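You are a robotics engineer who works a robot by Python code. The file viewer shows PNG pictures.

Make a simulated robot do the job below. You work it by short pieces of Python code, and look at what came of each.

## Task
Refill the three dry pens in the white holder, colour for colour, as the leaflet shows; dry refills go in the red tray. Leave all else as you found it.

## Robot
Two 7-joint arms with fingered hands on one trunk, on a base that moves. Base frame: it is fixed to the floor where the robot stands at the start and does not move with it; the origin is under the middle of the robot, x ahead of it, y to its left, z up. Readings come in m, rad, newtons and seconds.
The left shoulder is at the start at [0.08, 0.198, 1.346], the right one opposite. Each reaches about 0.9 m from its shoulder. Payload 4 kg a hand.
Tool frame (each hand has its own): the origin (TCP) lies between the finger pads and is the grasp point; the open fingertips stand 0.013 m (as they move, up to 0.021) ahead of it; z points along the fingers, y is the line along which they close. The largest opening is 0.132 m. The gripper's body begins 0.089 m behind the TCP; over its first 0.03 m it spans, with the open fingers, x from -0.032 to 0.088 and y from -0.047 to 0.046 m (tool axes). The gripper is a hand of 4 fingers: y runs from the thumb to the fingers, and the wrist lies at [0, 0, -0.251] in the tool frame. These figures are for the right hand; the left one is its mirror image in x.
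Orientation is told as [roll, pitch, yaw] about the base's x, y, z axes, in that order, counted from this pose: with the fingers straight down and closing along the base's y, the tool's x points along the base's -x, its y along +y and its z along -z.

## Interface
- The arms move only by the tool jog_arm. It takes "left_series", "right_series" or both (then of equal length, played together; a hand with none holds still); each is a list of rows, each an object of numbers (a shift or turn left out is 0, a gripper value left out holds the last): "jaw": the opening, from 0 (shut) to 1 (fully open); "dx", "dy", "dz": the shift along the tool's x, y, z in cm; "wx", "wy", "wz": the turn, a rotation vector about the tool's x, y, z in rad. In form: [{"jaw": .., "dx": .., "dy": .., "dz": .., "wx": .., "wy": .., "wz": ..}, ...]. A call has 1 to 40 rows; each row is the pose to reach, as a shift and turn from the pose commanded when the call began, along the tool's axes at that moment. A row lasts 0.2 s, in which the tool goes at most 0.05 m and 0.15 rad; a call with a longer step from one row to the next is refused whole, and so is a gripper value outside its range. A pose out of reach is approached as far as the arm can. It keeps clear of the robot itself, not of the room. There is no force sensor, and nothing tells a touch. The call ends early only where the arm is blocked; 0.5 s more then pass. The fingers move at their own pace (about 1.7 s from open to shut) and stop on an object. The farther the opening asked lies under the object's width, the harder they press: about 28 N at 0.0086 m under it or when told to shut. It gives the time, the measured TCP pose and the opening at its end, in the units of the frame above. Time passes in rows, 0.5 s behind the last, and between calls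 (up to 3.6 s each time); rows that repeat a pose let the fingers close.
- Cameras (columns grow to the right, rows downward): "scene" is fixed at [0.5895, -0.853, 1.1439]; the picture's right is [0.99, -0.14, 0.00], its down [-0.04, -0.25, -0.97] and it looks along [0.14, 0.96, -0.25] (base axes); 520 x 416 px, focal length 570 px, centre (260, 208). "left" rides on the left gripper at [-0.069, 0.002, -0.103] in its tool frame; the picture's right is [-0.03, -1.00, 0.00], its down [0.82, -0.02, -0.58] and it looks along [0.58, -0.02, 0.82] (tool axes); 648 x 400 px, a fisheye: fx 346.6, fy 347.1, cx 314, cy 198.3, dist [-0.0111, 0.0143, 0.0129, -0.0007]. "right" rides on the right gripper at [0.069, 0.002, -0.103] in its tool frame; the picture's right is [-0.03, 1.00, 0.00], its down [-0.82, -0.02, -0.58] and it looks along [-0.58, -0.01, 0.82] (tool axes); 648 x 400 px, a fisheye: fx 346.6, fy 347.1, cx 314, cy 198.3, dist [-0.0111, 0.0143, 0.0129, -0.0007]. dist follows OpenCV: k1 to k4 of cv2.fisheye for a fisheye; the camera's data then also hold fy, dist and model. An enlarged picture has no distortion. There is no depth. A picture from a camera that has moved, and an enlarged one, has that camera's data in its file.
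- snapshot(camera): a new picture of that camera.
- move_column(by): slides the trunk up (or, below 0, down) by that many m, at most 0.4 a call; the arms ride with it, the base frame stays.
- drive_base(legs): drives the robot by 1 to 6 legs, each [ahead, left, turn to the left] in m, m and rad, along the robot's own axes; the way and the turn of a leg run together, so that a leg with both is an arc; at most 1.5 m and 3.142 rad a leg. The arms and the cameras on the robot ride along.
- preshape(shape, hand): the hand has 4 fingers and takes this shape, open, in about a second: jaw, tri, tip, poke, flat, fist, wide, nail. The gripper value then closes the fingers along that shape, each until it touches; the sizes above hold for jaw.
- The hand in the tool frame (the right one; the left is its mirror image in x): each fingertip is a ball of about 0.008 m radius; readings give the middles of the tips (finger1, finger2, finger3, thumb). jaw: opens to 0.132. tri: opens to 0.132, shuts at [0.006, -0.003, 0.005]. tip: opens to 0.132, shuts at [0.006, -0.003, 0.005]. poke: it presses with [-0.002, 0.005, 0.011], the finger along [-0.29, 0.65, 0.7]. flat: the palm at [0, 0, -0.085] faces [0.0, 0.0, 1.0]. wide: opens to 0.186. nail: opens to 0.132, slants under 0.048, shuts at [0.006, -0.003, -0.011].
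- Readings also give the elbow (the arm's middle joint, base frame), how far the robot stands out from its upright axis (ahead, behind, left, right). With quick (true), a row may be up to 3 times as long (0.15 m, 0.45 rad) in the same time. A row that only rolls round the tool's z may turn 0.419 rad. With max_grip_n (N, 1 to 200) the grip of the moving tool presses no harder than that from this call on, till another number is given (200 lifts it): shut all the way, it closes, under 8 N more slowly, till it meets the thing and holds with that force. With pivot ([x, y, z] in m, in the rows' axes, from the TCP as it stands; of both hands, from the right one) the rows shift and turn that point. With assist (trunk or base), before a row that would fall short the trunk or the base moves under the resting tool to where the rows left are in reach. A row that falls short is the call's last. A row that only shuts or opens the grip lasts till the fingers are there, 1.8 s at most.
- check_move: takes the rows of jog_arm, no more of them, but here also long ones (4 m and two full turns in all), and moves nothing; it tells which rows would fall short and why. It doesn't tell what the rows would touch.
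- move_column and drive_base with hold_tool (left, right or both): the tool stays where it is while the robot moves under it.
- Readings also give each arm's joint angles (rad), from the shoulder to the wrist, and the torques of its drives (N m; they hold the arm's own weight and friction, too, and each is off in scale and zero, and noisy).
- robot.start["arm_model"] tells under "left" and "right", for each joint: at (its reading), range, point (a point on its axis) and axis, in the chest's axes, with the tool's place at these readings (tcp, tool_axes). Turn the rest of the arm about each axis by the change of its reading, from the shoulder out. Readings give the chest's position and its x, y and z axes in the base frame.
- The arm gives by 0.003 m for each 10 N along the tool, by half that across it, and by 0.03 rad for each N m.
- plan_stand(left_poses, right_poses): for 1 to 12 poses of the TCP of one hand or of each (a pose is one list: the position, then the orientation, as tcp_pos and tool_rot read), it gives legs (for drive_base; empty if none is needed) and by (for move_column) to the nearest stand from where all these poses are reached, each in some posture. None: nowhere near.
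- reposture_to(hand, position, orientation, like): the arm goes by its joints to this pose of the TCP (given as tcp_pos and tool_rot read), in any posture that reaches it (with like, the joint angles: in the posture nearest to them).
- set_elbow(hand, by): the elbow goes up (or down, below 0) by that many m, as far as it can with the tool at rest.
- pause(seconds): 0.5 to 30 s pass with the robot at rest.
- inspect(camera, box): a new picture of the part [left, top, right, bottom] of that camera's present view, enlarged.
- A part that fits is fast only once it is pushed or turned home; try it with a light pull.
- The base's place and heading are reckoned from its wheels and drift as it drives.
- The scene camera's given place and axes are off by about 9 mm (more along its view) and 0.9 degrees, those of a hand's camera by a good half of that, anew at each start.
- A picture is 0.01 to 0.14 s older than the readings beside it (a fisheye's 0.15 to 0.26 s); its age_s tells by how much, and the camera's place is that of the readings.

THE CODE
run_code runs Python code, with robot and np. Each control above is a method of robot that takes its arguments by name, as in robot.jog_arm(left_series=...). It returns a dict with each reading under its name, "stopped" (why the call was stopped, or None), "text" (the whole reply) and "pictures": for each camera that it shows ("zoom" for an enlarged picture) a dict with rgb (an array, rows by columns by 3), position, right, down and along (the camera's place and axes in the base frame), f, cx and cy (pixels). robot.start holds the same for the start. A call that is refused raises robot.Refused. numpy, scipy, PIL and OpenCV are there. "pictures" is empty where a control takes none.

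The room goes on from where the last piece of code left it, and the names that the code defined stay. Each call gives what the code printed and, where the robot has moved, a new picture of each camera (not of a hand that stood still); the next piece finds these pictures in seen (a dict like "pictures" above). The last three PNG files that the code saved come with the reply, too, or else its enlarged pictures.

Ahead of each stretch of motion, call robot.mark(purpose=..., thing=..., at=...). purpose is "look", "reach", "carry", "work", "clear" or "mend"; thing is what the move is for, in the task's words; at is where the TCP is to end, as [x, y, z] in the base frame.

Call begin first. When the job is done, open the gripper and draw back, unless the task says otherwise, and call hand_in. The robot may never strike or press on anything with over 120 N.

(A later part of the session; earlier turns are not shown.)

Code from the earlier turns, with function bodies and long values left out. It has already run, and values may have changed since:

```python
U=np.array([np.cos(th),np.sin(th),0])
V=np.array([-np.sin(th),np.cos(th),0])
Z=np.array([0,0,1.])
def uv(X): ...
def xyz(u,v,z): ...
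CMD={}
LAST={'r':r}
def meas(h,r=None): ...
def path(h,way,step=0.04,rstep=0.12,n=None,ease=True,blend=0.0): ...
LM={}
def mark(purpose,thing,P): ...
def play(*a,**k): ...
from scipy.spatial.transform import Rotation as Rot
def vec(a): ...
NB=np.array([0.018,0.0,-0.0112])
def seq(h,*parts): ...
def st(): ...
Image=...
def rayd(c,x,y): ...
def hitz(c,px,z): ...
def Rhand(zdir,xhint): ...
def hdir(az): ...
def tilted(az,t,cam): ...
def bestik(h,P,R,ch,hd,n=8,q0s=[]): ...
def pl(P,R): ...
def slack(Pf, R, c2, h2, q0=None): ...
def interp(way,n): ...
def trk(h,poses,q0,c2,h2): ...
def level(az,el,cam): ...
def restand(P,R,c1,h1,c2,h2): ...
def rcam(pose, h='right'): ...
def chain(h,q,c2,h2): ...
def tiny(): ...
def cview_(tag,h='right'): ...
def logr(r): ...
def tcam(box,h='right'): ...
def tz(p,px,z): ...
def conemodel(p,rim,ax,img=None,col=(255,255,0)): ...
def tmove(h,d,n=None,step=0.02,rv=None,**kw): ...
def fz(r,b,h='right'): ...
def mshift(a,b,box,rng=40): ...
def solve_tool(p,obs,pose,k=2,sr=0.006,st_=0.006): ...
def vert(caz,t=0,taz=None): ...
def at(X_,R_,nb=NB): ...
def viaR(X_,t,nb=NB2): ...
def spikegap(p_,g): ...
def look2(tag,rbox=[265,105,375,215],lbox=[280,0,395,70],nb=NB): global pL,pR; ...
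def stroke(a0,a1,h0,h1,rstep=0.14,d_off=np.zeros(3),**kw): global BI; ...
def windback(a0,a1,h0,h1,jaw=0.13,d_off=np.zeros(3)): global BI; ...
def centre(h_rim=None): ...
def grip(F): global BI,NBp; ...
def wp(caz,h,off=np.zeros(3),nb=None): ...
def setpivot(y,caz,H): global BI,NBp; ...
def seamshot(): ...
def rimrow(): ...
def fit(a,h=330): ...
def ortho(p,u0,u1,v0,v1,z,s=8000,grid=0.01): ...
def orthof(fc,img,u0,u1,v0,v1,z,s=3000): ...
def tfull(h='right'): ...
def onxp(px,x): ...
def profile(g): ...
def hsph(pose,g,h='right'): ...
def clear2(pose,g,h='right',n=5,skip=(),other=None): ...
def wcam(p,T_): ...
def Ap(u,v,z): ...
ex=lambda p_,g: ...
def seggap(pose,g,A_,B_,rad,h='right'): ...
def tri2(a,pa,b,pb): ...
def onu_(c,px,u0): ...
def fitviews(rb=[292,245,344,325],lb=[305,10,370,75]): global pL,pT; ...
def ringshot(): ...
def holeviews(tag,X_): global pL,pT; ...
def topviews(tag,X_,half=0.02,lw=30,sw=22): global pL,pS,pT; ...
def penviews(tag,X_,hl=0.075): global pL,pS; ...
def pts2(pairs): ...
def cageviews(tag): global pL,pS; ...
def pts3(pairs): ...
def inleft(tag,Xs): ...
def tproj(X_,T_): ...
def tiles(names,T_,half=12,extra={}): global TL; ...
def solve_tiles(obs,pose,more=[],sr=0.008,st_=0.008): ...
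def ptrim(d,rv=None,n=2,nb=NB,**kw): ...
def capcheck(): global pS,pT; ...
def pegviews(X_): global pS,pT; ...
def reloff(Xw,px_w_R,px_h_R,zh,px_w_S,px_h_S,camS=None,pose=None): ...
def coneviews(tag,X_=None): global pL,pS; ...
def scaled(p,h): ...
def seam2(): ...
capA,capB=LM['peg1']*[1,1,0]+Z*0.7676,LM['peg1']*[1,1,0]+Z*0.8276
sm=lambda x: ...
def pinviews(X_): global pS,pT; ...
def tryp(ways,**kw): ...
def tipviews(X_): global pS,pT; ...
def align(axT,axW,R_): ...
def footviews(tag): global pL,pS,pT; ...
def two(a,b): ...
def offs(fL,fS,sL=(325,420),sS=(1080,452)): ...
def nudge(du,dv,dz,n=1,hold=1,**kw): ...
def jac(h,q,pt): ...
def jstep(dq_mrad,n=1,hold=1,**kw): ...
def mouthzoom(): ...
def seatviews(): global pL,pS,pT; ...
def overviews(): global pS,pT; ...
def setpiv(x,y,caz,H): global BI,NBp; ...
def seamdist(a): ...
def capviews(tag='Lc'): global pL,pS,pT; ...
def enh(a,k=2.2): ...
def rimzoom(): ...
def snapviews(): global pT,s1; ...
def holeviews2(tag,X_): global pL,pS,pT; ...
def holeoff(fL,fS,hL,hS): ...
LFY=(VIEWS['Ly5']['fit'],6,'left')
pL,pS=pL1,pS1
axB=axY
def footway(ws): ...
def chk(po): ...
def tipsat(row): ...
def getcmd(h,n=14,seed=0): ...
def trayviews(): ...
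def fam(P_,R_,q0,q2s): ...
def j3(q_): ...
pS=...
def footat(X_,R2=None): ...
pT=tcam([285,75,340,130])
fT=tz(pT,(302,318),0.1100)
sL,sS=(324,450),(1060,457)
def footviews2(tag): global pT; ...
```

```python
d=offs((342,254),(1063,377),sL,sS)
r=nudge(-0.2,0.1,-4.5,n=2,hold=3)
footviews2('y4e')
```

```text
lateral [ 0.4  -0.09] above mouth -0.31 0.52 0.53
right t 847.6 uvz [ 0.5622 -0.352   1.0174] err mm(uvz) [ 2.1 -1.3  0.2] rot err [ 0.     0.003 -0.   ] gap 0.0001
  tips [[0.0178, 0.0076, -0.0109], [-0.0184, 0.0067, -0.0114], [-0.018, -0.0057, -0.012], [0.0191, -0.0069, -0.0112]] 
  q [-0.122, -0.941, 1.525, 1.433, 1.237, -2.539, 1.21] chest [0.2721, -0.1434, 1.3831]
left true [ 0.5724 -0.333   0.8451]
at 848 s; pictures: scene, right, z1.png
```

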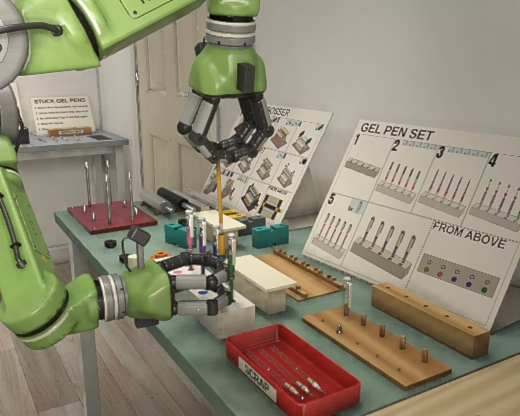

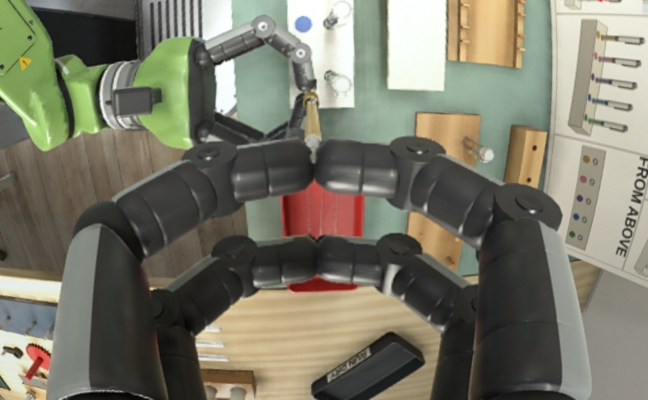

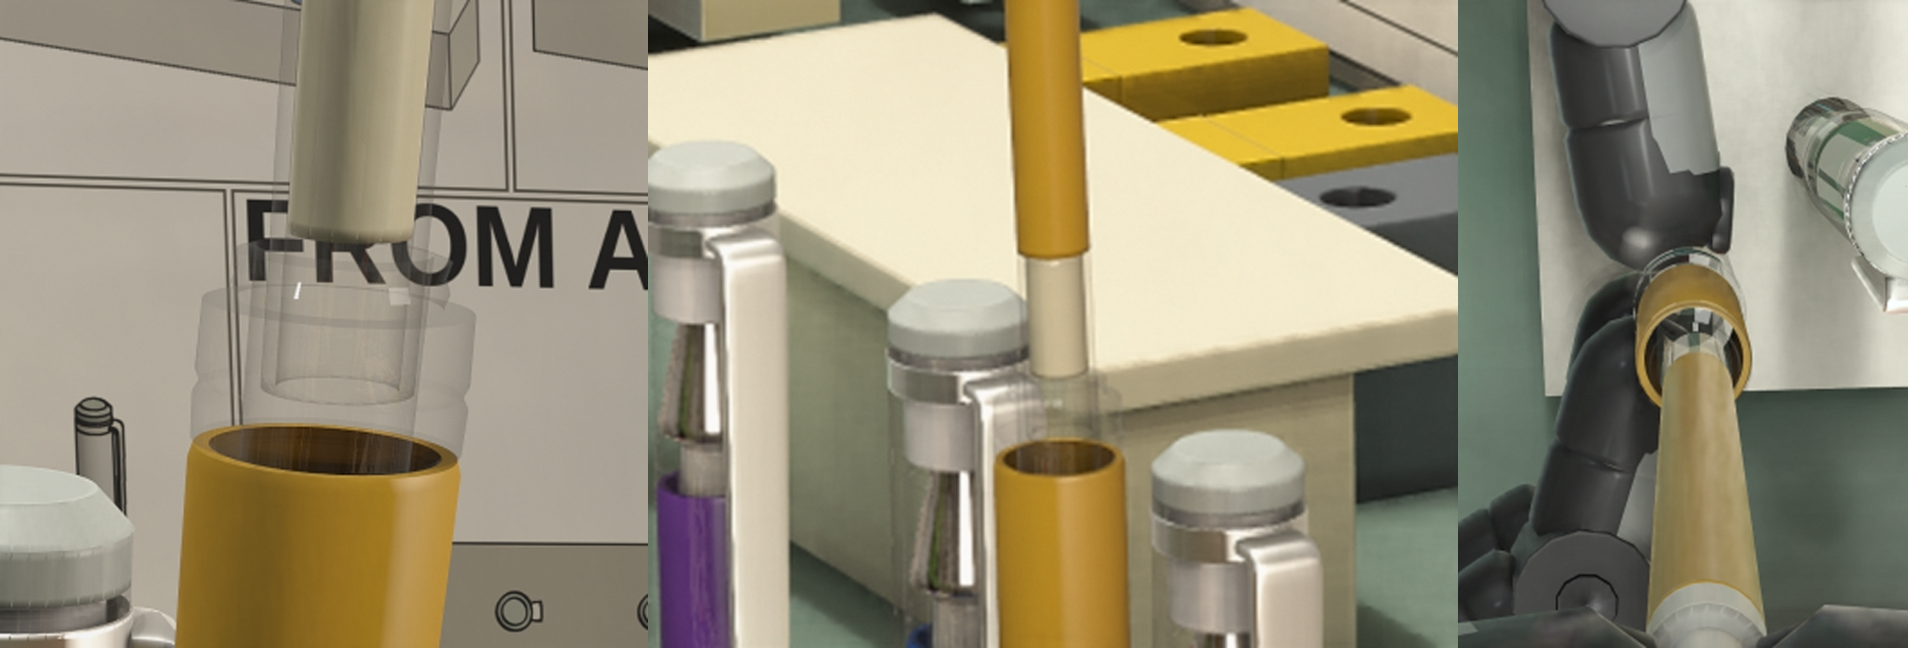

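```python
pT2=tcam([275,115,355,195]);Image.fromarray(np.hstack([pT['rgb'],pT2['rgb']])).save('z1.png')
fT2=tz(pT,(339,356),0.1100);print((fT2*1000).round(1),(fT*1000).round(1))
d=offs((338,393),(1061,435),sL,sS)
```

```text
[ -5.9  -2.4 110. ] [ -4.1  -4.  110. ]
lateral [-0.03 -0.34] above mouth -4.8 0.59 0.52
at 848 s; pictures: z1.png
```

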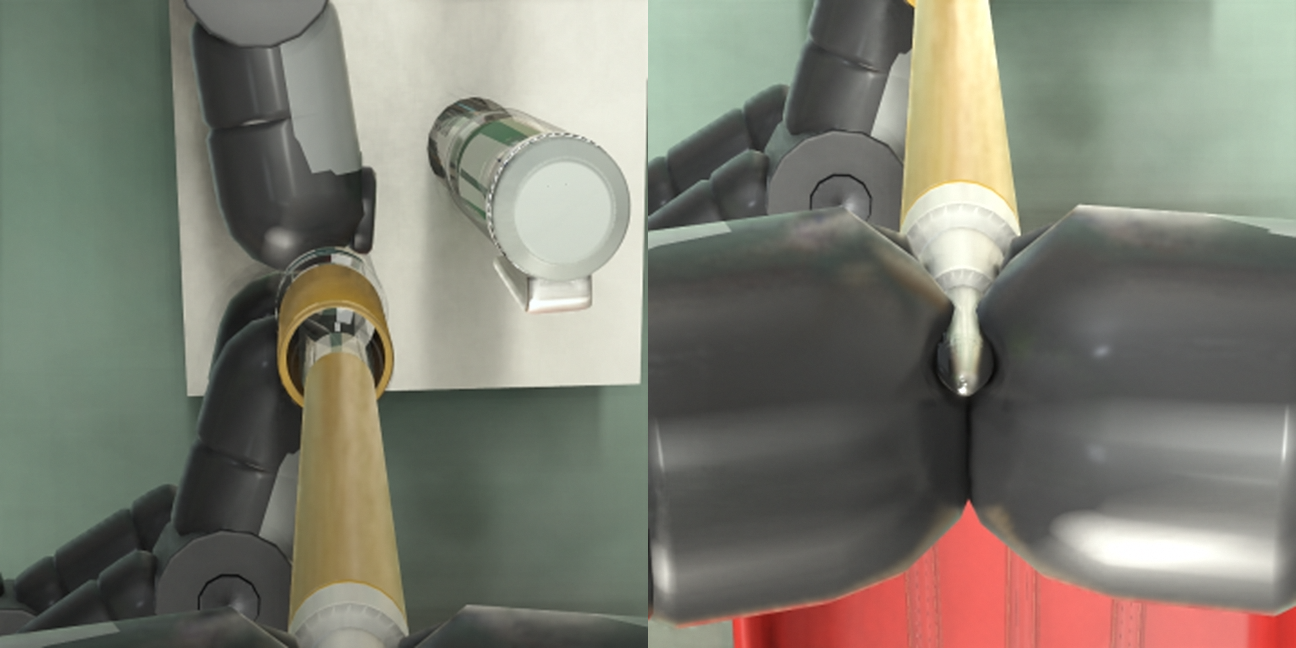

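```python
P_,R_=CMD['right'];hT=tz(pT2,(313,243),0.0022);axT2=(fT2-hT)/np.linalg.norm(fT2-hT)
R2=align(axT2,-axB,R_);F0=P_+R_@fT2+vec([0,0.3,0])/1000
print(np.degrees(Rot.from_matrix(R2@R_.T).magnitude()))
ft=lambda d_:(F0-axB*d_-R2@fT2,R2)
po=seq('right',([ft(0.012)],dict(n=2,ease=False)),([ft(0.096)],dict(step=0.014,ease=False)),([ft(0.104)],dict(n=2,ease=False)))
print(chk(po)[:40])
mark('work','new yellow refill',po[-1][0]);r0=LAST['r']
r=play(right=po+[po[-1]]*3);print(fz(r,r0))
seatviews()
```

```text
1.162521958957288
every row is in reach
right fingertips a
right t 850.2 uvz [ 0.5638 -0.3537  0.9133] err mm(uvz) [ 1.1 -1.5  0.4] rot err [ 0.004 -0.001 -0.004] gap 0.0001
  tips [[0.0191, 0.0062, -0.0111], [-0.0184, 0.0067, -0.0114], [-0.018, -0.0057, -0.012], [0.0191, -0.0069, -0.0112]] 
  q [-0.101, -0.78, 1.15, 1.445, 1.004, -2.197, 0.909] chest [0.2721, -0.1434, 1.3831]
[ 0.05 -0.51 -0.97  0.12 -0.01 -0.2   0.01]
at 850 s; pictures: scene, right, left, z1.png
```

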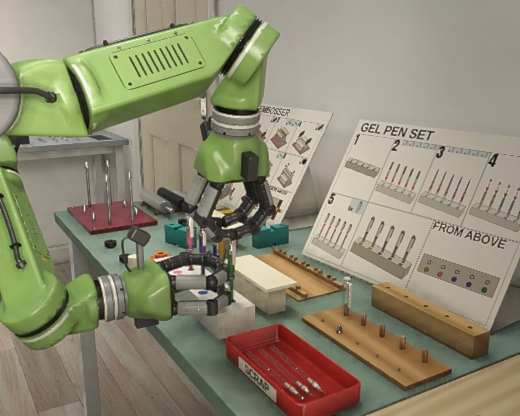

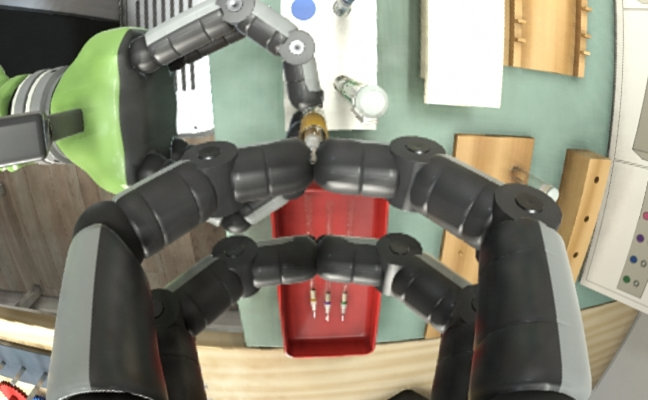

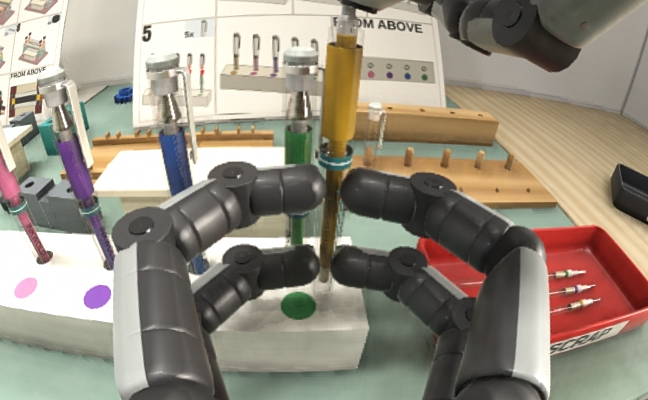

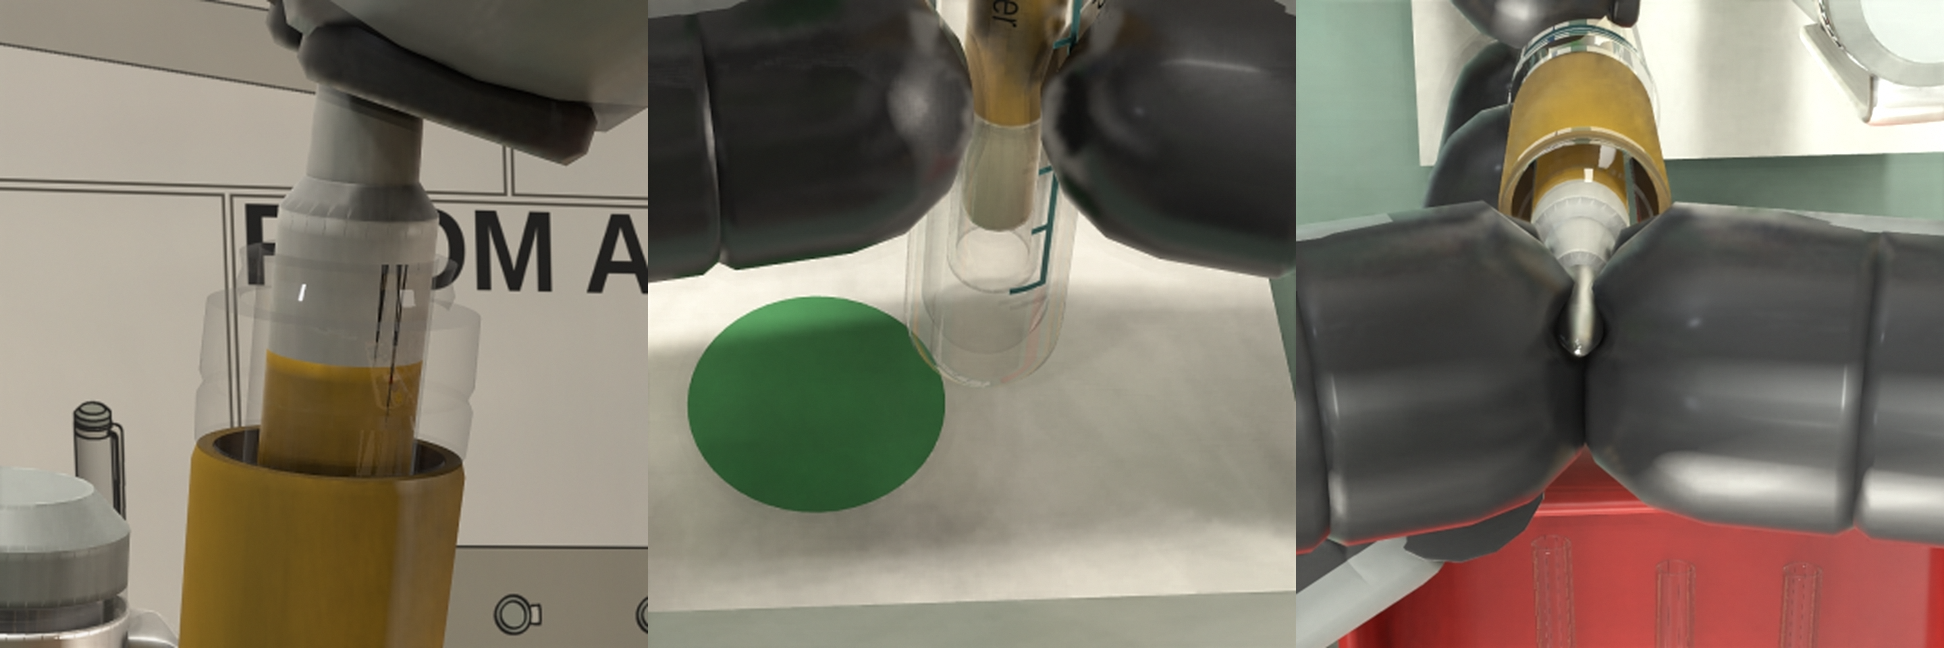

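```python
r0=LAST['r'];r=nudge(0,0.3,-6.0,n=3,hold=3);print(fz(r,r0))
seatviews()
```

```text
right t 851.5 uvz [ 0.5631 -0.3515  0.9084] err mm(uvz) [0.4 0.4 1.5] rot err [ 0.005 -0.    -0.004] gap 0.0001
  tips [[0.0191, 0.0062, -0.0111], [-0.0184, 0.0067, -0.0114], [-0.018, -0.0057, -0.012], [0.0191, -0.0069, -0.0112]] 
  q [-0.101, -0.773, 1.134, 1.443, 0.993, -2.178, 0.895] chest [0.2721, -0.1434, 1.3831]
[ 0.33 -0.43 -1.47 -0.7  -0.11 -0.07 -0.03]
at 852 s; pictures: scene, right, z1.png
```

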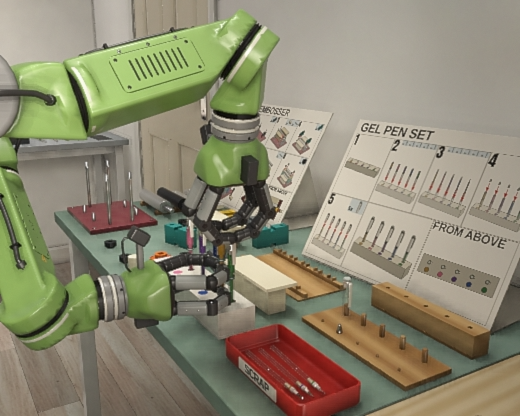

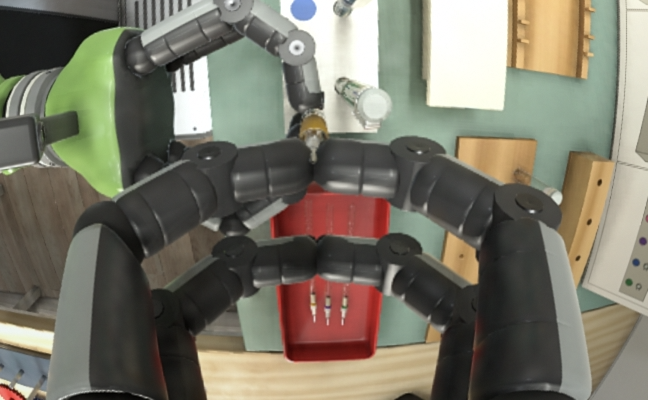

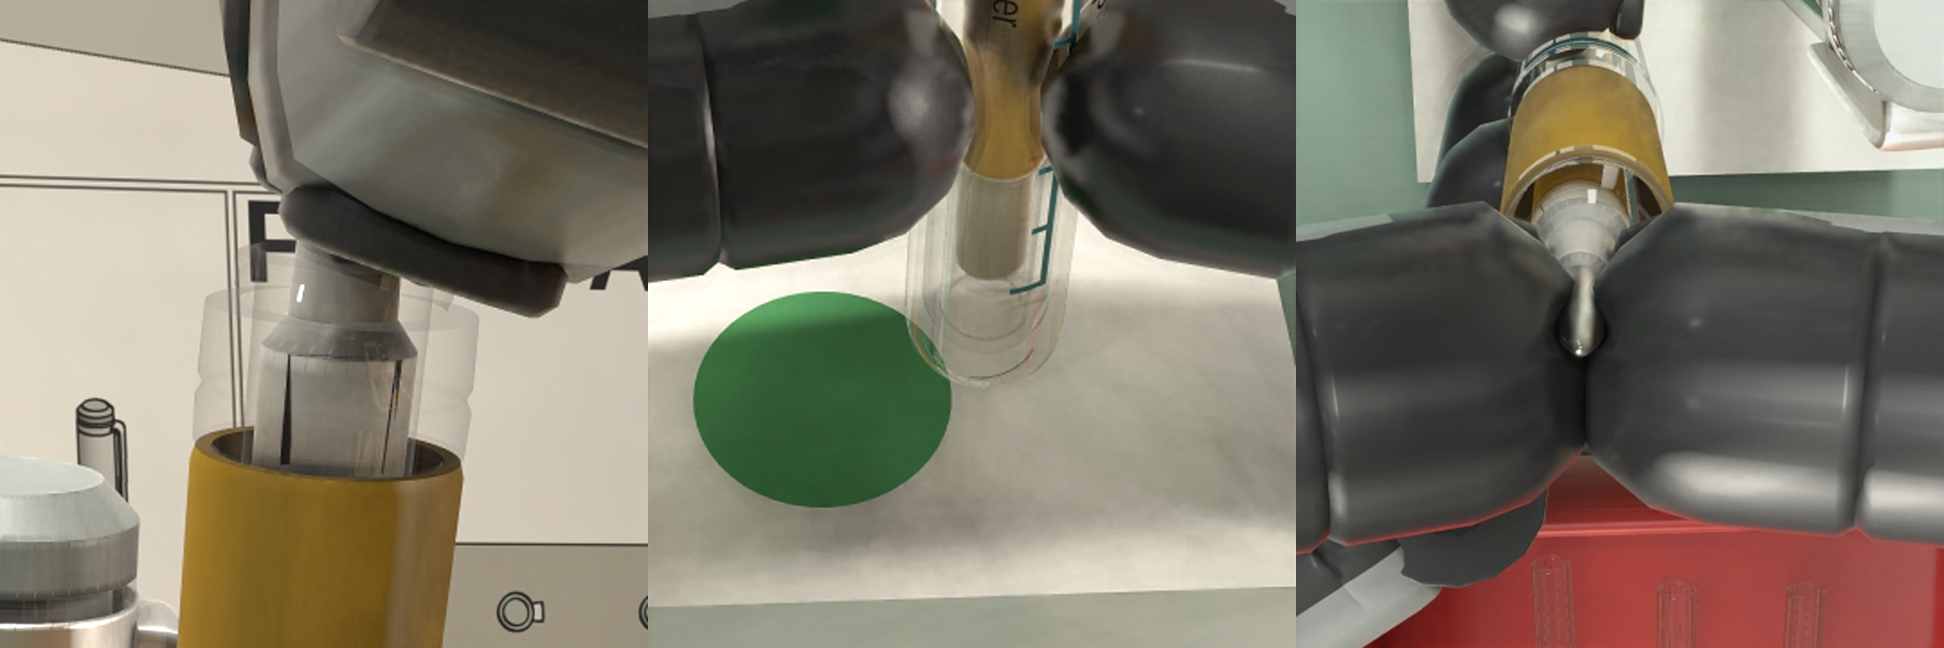

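```python
P_,R_=CMD['right']
mark('clear','new yellow refill',P_+Z*0.03)
r=play(right=[(P_+Z*0.001,R_)],rjaw=0.13,quiet=True)
hov=(xyz(0.680,-0.4326,0.7715),vert(0))
po=path('right',[(P_+Z*0.035,R_),at(xyz(0.62,-0.38,0.955),vert(62)),at(xyz(0.69,-0.428,0.87),vert(12)),(hov[0]+Z*0.035,hov[1]),hov],step=0.03,rstep=0.14,blend=0.7)
ms=max(Rot.from_matrix(a[1].T@b[1]).magnitude() for a,b in zip(po,po[1:]));print(len(po),ms,chk(po)[:40])
c2,h2,q=st();Q,E=trk('right',po,q['right'],c2,h2)
print([ (uv(p[0]+p[1]@NB).round(3).tolist()) for p in po[:5]]);print(min(seggap(p,0.13,capA,capB,0.007) for p in po),[min(clear2(p,0.13,n=1,other=LFY).values()) for p in po],max(j3(qq)[1] for qq in Q if j3(qq)[0]<0.03))
assert ms<0.15
mark('reach','cone of the yellow pen',hov[0])
r=play(right=po+[hov]*3)
pinviews(LM['pin2']);coneviews('y5a')
```

```text
18 0.13735046019768246 every row is in reach
right fingertips a
[[0.562, -0.337, 0.927], [0.562, -0.337, 0.939], [0.566, -0.34, 0.952], [0.578, -0.348, 0.956], [0.593, -0.359, 0.956]]
26.3 [19.1, 30.7, 43.0, 48.0, 50.3, 55.2, 57.1, 53.0, 52.4, 53.6, 53.8, 55.4, 62.3, 61.1, 42.7, 24.2, 12.0, 7.9] -0.199
right t 857.0 uvz [ 0.6798 -0.4324  0.7727] err mm(uvz) [-0.2  0.2  1.2] rot err [ 0.001 -0.003 -0.001] gap 0.0154
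  tips [[0.0177, 0.0154, -0.0111], [-0.0177, 0.0158, -0.0105], [-0.0179, -0.0162, -0.0111], [0.0193, -0.0163, -0.0116]] 
  q [-0.021, -0.162, 0.876, 0.677, 0.501, -1.66, 2.072] chest [0.2723, -0.1435, 1.3832]
left true [ 0.5728 -0.3331  0.8449] ['dotg', 'dotp', 'dotk', 'FAk', 'Bp', 'Bk', 'By']
at 857 s; pictures: scene, right, left, z2.png, z1.png
```

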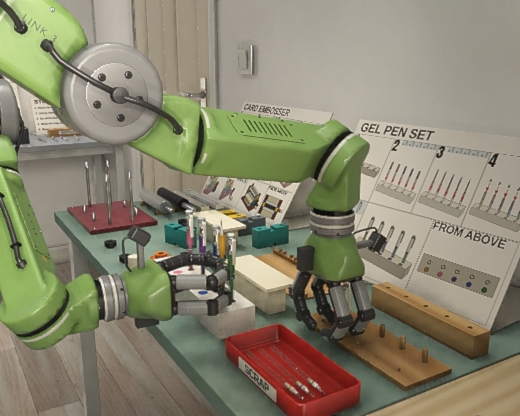

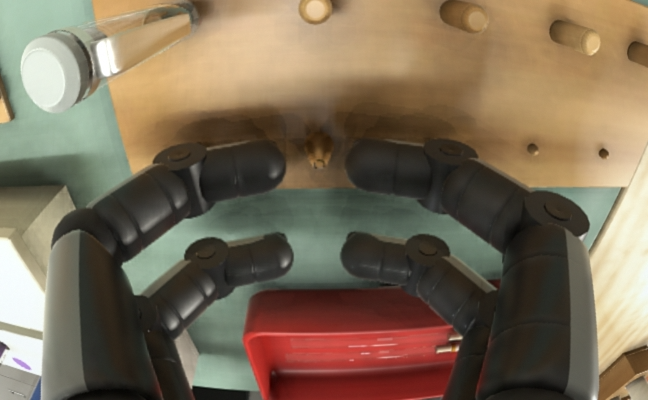

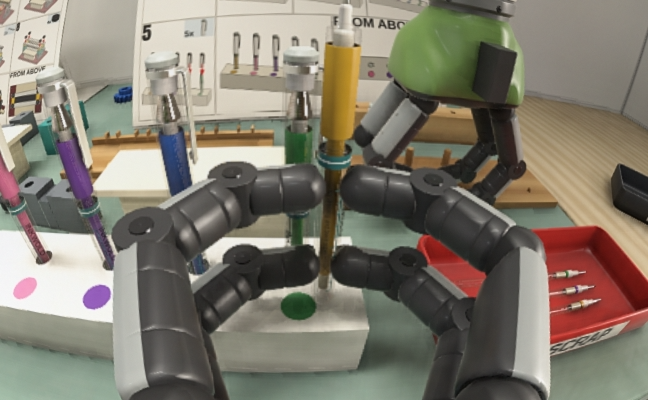

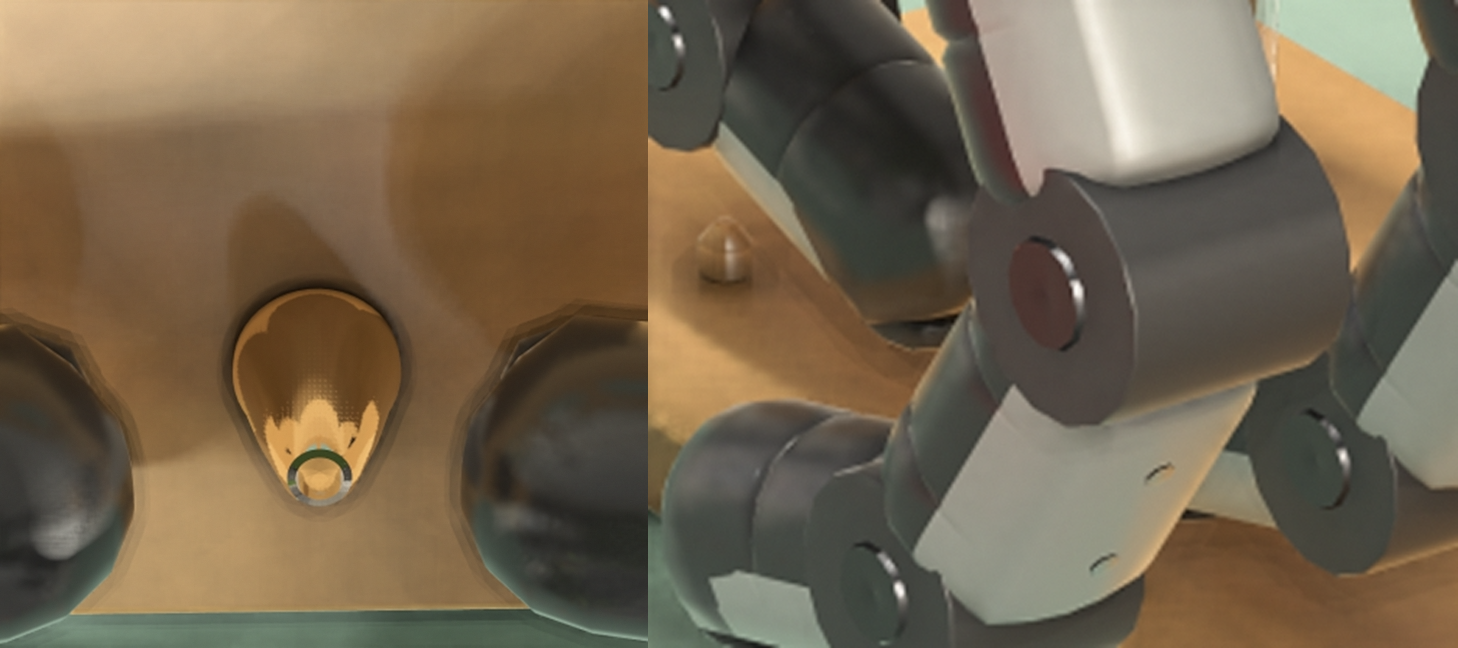

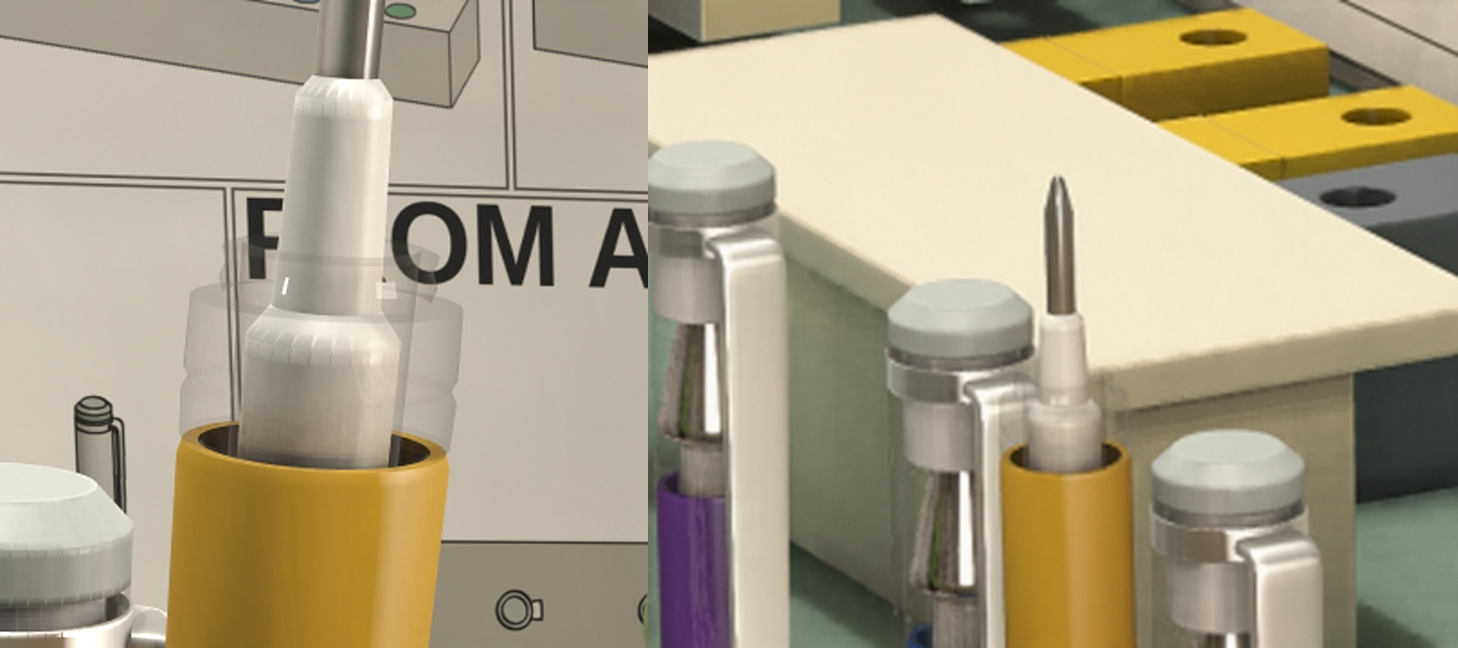

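```python
for z in (0.0016,0.0026,0.0036): print((tz(pT,(317,364),z)*1000).round(1),(tz(pT,(320,476),z-0.0155)*1000).round(1))
Xsl,e=two((313,447),(1066,457));Xw,e2=two((346,79),(1062,316));print(uv(Xsl),e,uv(Xw),e2)
o,d=rayd(pS,1058-648,177);t=((Xw-o)@V)/(d@V);TIP=o+d*t;print('tip',uv(TIP))
```

```text
[18.5  1.   1.6] [ 20.1   1.  -13.9]
[18.   1.   2.6] [ 19.5   1.  -12.9]
[17.5  1.   3.6] [ 19.    1.  -11.9]
[ 0.5654 -0.3339  0.909 ] 0.58 [ 0.5652 -0.334   0.9205] 0.86
tip [ 0.5651 -0.334   0.9312]
at 857 s; pictures: none, as the robot has not moved
```

```python
r0=LAST['r']
r=ptrim([0.3,1.4,6.0],n=2);print(fz(r,r0))
t=grip(5);print(fz(LAST['r'],r0),uv(meas('right')[0]))
pinviews(LM['pin2'])
```

```text
right t 857.7 uvz [ 0.6821 -0.4331  0.7643] err mm(uvz) [ 1.8  0.9 -1.2] rot err [ 0.003 -0.002 -0.001] gap 0.0155
  tips [[0.0177, 0.0154, -0.0111], [-0.0177, 0.0158, -0.0105], [-0.0179, -0.0162, -0.0111], [0.0193, -0.0163, -0.0116]] 
  q [-0.017, -0.143, 0.85, 0.663, 0.49, -1.635, 2.058] chest [0.2722, -0.1435, 1.3832]
[ 0.52 -0.29 -0.21 -0.56 -0.06  0.02 -0.03]
tips [[18.0, 8.7, -10.9], [-17.6, 6.4, -12.0], [-18.1, -6.0, -11.9], [19.1, -11.1, -11.1]]
[-0.13  0.3  -0.33 -0.56  0.01  0.    0.  ] [ 0.6821 -0.4334  0.7641]
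at 859 s; pictures: scene, right, z2.png
```

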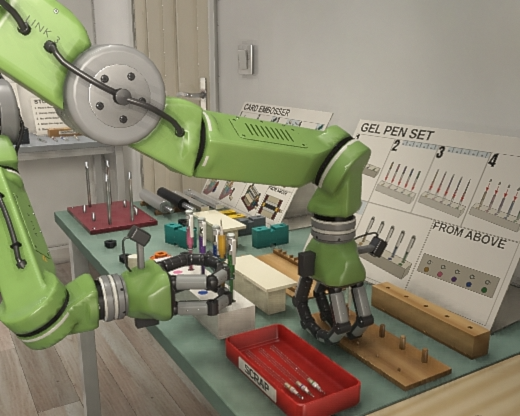

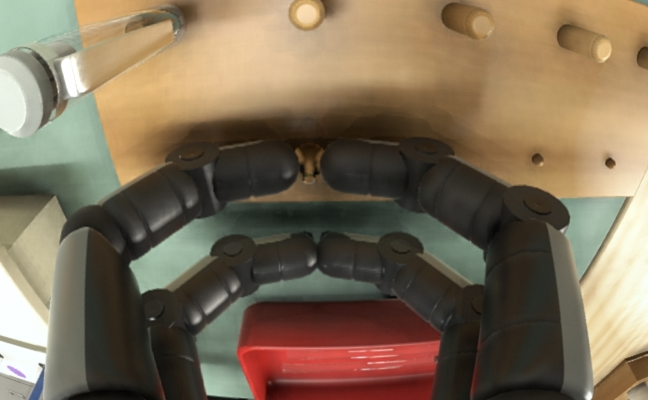

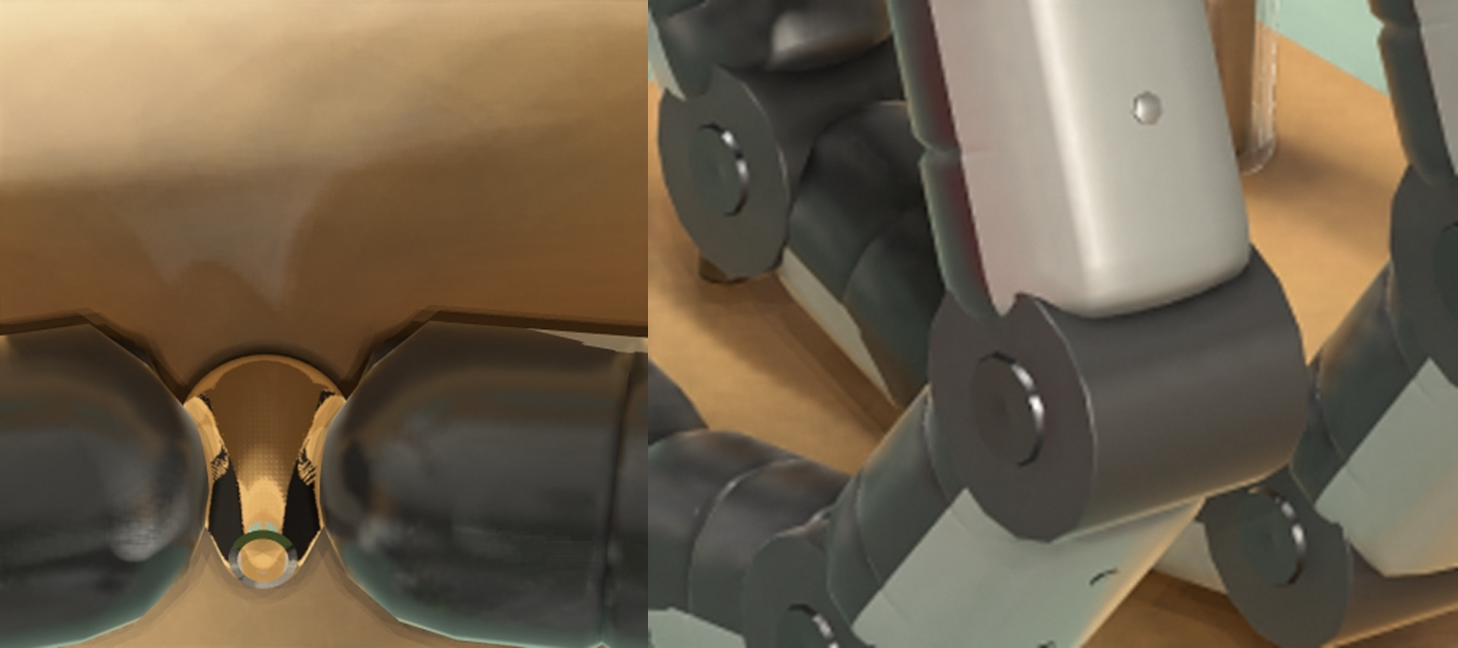

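```python
P_,R_=CMD['right']
po=[(P_+Z*d,R_) for d in(0.003,0.008,0.016,0.022,0.024)]
mark('carry','cone of the yellow pen',po[-1][0])
r=play(right=po+[po[-1]])
pT=tcam([265,105,375,215]);Image.fromarray(pT['rgb']).save('z1.png')
```

```text
right t 860.6 uvz [ 0.6823 -0.4351  0.7895] err mm(uvz) [ 2.  -1.1  0. ] rot err [ 0.001 -0.003 -0.001] gap 0.002
  tips [[0.018, 0.0087, -0.0109], [-0.0176, 0.0064, -0.012], [-0.0181, -0.006, -0.0119], [0.0191, -0.0111, -0.0111]] 
  q [-0.014, -0.192, 0.934, 0.693, 0.527, -1.719, 2.091] chest [0.2723, -0.1435, 1.3832]
at 861 s; pictures: scene, right, z1.png
```

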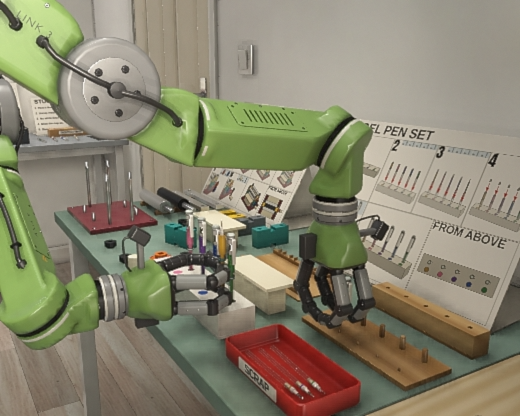

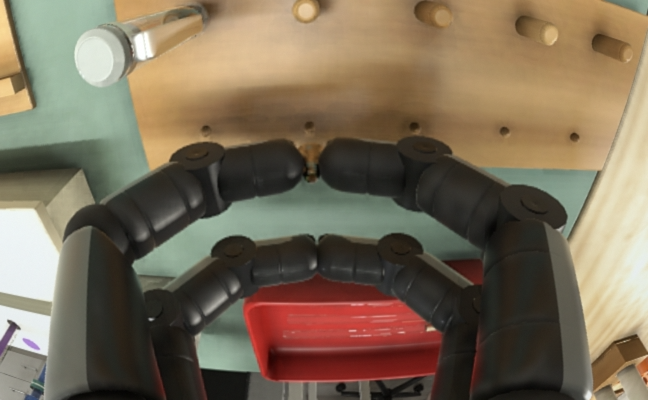

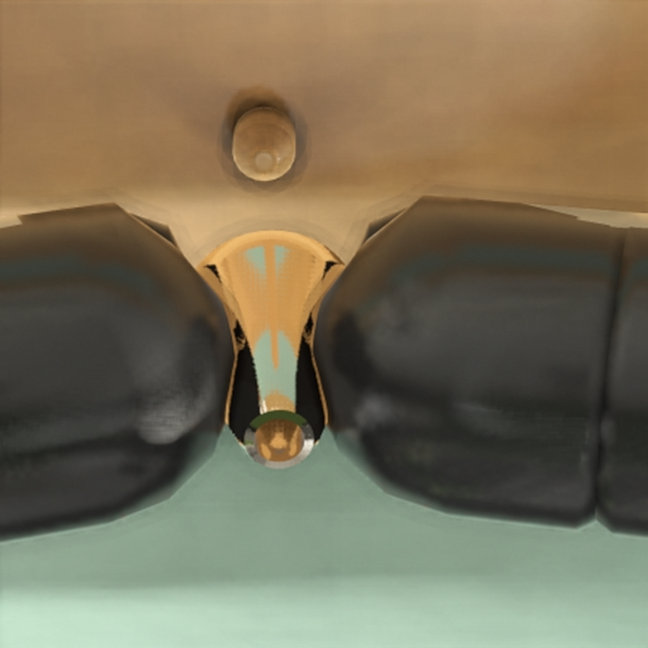

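```python
cT=tz(pT,(273,307),-0.003);ct2=tz(pT,(279,439),-0.0167);print((cT*1000).round(1),(ct2*1000).round(1))
BI=vec([0.8,-0.3,0.3])/1000
hov=at(TIP+Z*0.006-BI,vert(0),cT);P_,R_=CMD['right']
po=path('right',[(P_+vec([-0.005,0.005,0.07]),R_),at(xyz(0.63,-0.385,0.945),vert(0),cT),(hov[0]+vec([0.012,-0.012,0.016]),hov[1]),(hov[0]+Z*0.008,hov[1]),hov],step=0.028,rstep=0.14,blend=0.5)
c2,h2,q=st();Q,E=trk('right',po,q['right'],c2,h2);print(len(po),chk(po)[:40],Q[-1].round(2))
print([uv(p[0]+p[1]@cT).round(3).tolist() for p in po[-6:]]);print(min(seggap(p,0.03,capA,capB,0.007) for p in po),[min(clear2(p,0.03,n=1,other=LFY).values()) for p in po])
mark('carry','cone of the yellow pen',hov[0])
r=play(right=po+[hov]*3)
overviews()
```

```text
[17.1 -1.5 -3. ] [ 17.2  -1.1 -16.7]
13 every row is in reach
right fingertips a [-0.37 -0.98  1.57  1.16  0.75 -2.16  2.67]
[[0.632, -0.386, 0.94], [0.612, -0.372, 0.948], [0.591, -0.356, 0.951], [0.573, -0.342, 0.949], [0.565, -0.334, 0.942], [0.564, -0.334, 0.937]]
26.9 [31.0, 43.6, 60.9, 66.6, 54.5, 48.2, 46.2, 52.1, 53.5, 51.2, 47.6, 41.7, 37.0]
right t 864.0 uvz [ 0.5471 -0.3334  0.9353] err mm(uvz) [-0.1  1.8  1.4] rot err [ 0.001 -0.003 -0.001] gap 0.0014
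  tips [[0.0181, 0.0077, -0.0111], [-0.0176, 0.0064, -0.012], [-0.0181, -0.006, -0.0119], [0.0191, -0.0111, -0.0111]] 
  q [-0.374, -1.018, 1.613, 1.127, 0.735, -2.131, 2.658] chest [0.2717, -0.1424, 1.383]
at 864 s; pictures: scene, right, z1.png
```

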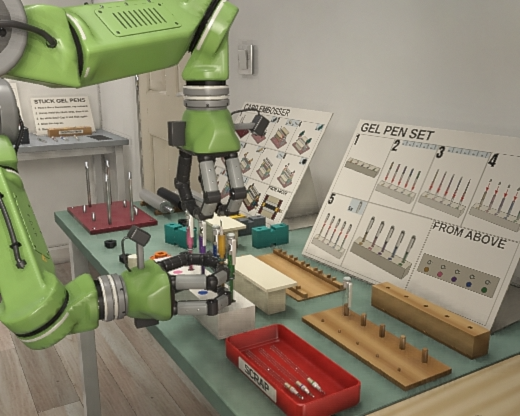

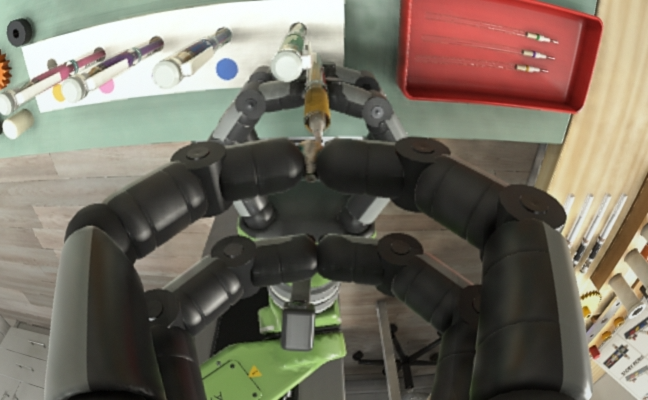

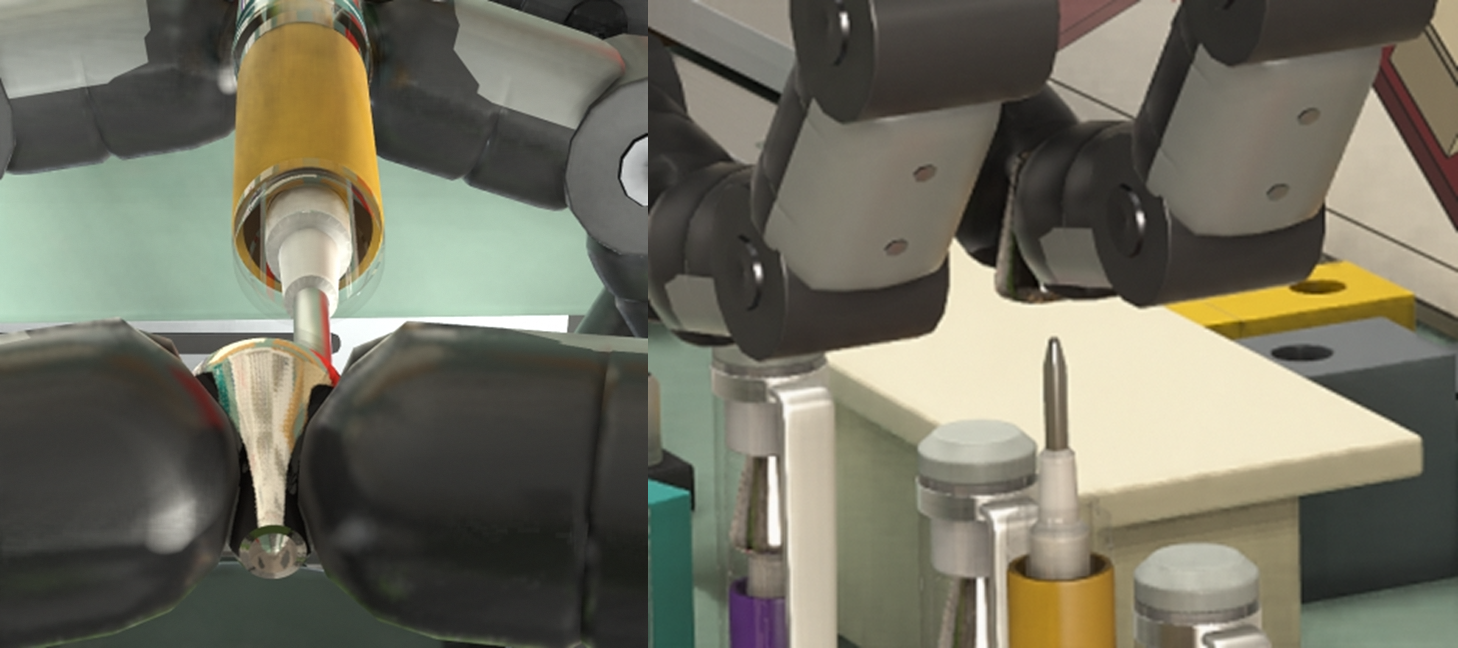

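```python
x=reloff(Xw,(311,297),(266,414),-0.003,(1056-648,452),(1044-648,283))
print(np.round([(x-axB*x[2])@U*1e3,(x-axB*x[2])@V*1e3],2))
```

```text
held in tool [17.8 -1.8 -3. ] held minus target uvz [ 0.33  2.59 15.77] res 0.05
[0.52 2.59]
at 864 s; pictures: none, as the robot has not moved
```

```python
P_,R_=CMD['right'];a=P_+vec([-0.4,-2.3,-2.0])/1000
po=[(a,R_),(a-Z*0.003,R_),(a-Z*0.008,R_),(a-Z*0.012,R_)]
mark('carry','cone of the yellow pen',po[-1][0])
r=play(right=po+[po[-1]]*3)
look2('y5b',lbox=[285,0,400,70])
```

```text
right t 865.5 uvz [ 0.5474 -0.3379  0.9191] err mm(uvz) [ 0.6 -0.4 -0.8] rot err [ 0.002 -0.005 -0.001] gap 0.0014
  tips [[0.0181, 0.0077, -0.0111], [-0.0176, 0.0064, -0.012], [-0.0181, -0.006, -0.0119], [0.0193, -0.0116, -0.0102]] 
  q [-0.358, -0.995, 1.567, 1.121, 0.705, -2.082, 2.615] chest [0.2718, -0.1424, 1.383]
left true [ 0.5725 -0.3331  0.8451]
at 866 s; pictures: scene, right, left, z1.png
```

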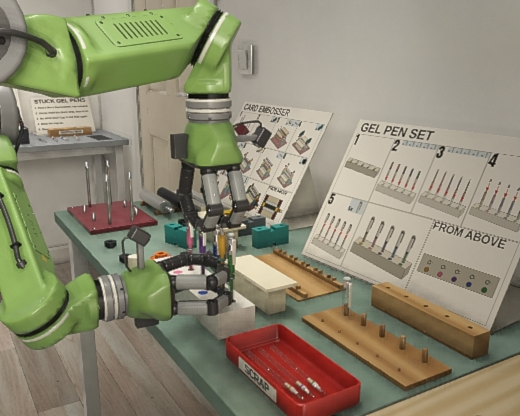

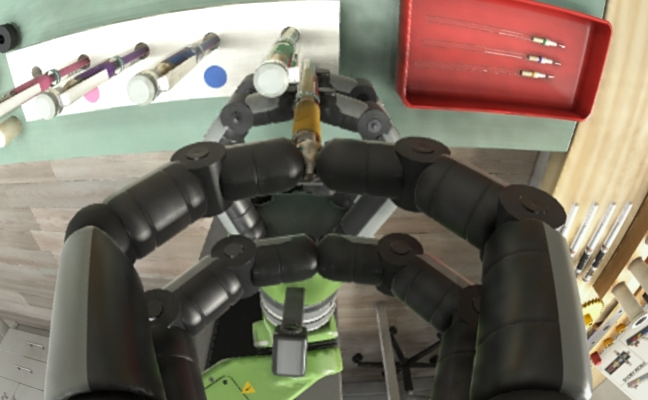

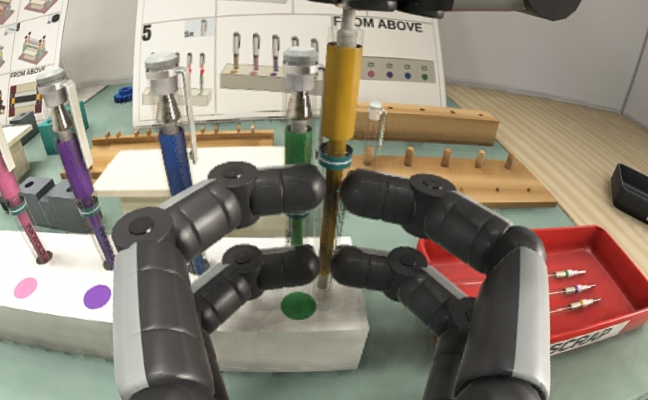

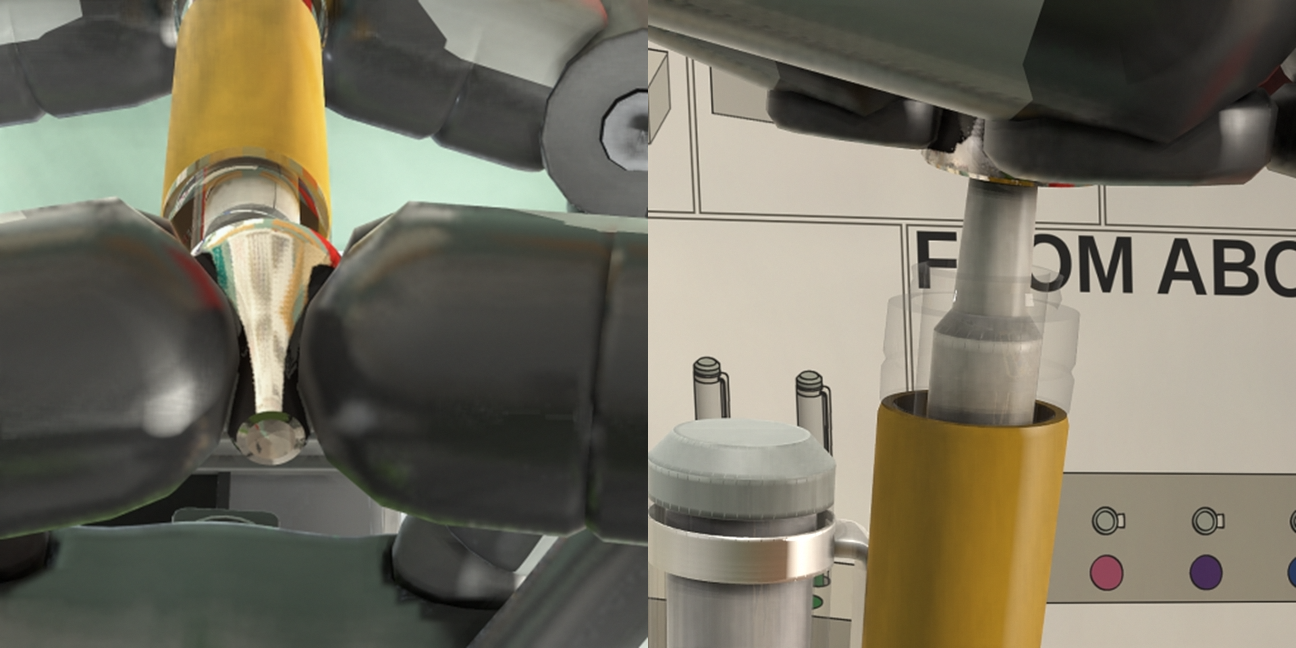

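```python
CBt=xyz(0.5653,-0.3339,0.9143);NBp=np.array([0.018,-0.0007,NB[2]]);BI=vec([0.3,0.3,0])/1000
P_,R_=CMD['right'];H0=((P_+R_@NBp)[2]-CBt[2])*1000;print(H0,(uv(wp(0,H0)[0])-uv(P_))*1000)
mark('reach','cone of the yellow pen',wp(330,10.4)[0])
r=windback(0,330,H0,10.4)
look2('y5c',lbox=[285,0,400,70])
```

```text
16.76025263006753 [0.1873 2.6048 0.    ]
right t 871.4 uvz [ 0.5502 -0.325   0.9135] err mm(uvz) [1.1 0.8 0. ] rot err [-0.002 -0.002 -0.001] gap 0.0162
  tips [[0.0182, 0.0157, -0.011], [-0.0181, 0.0165, -0.0108], [-0.0178, -0.016, -0.011], [0.0191, -0.0169, -0.0113]] 
  q [-0.394, -0.511, 0.782, 1.682, 1.019, -2.55, -2.794] chest [0.2719, -0.1423, 1.383]
left true [ 0.5725 -0.333   0.8451]
at 871 s; pictures: scene, right, z1.png
```

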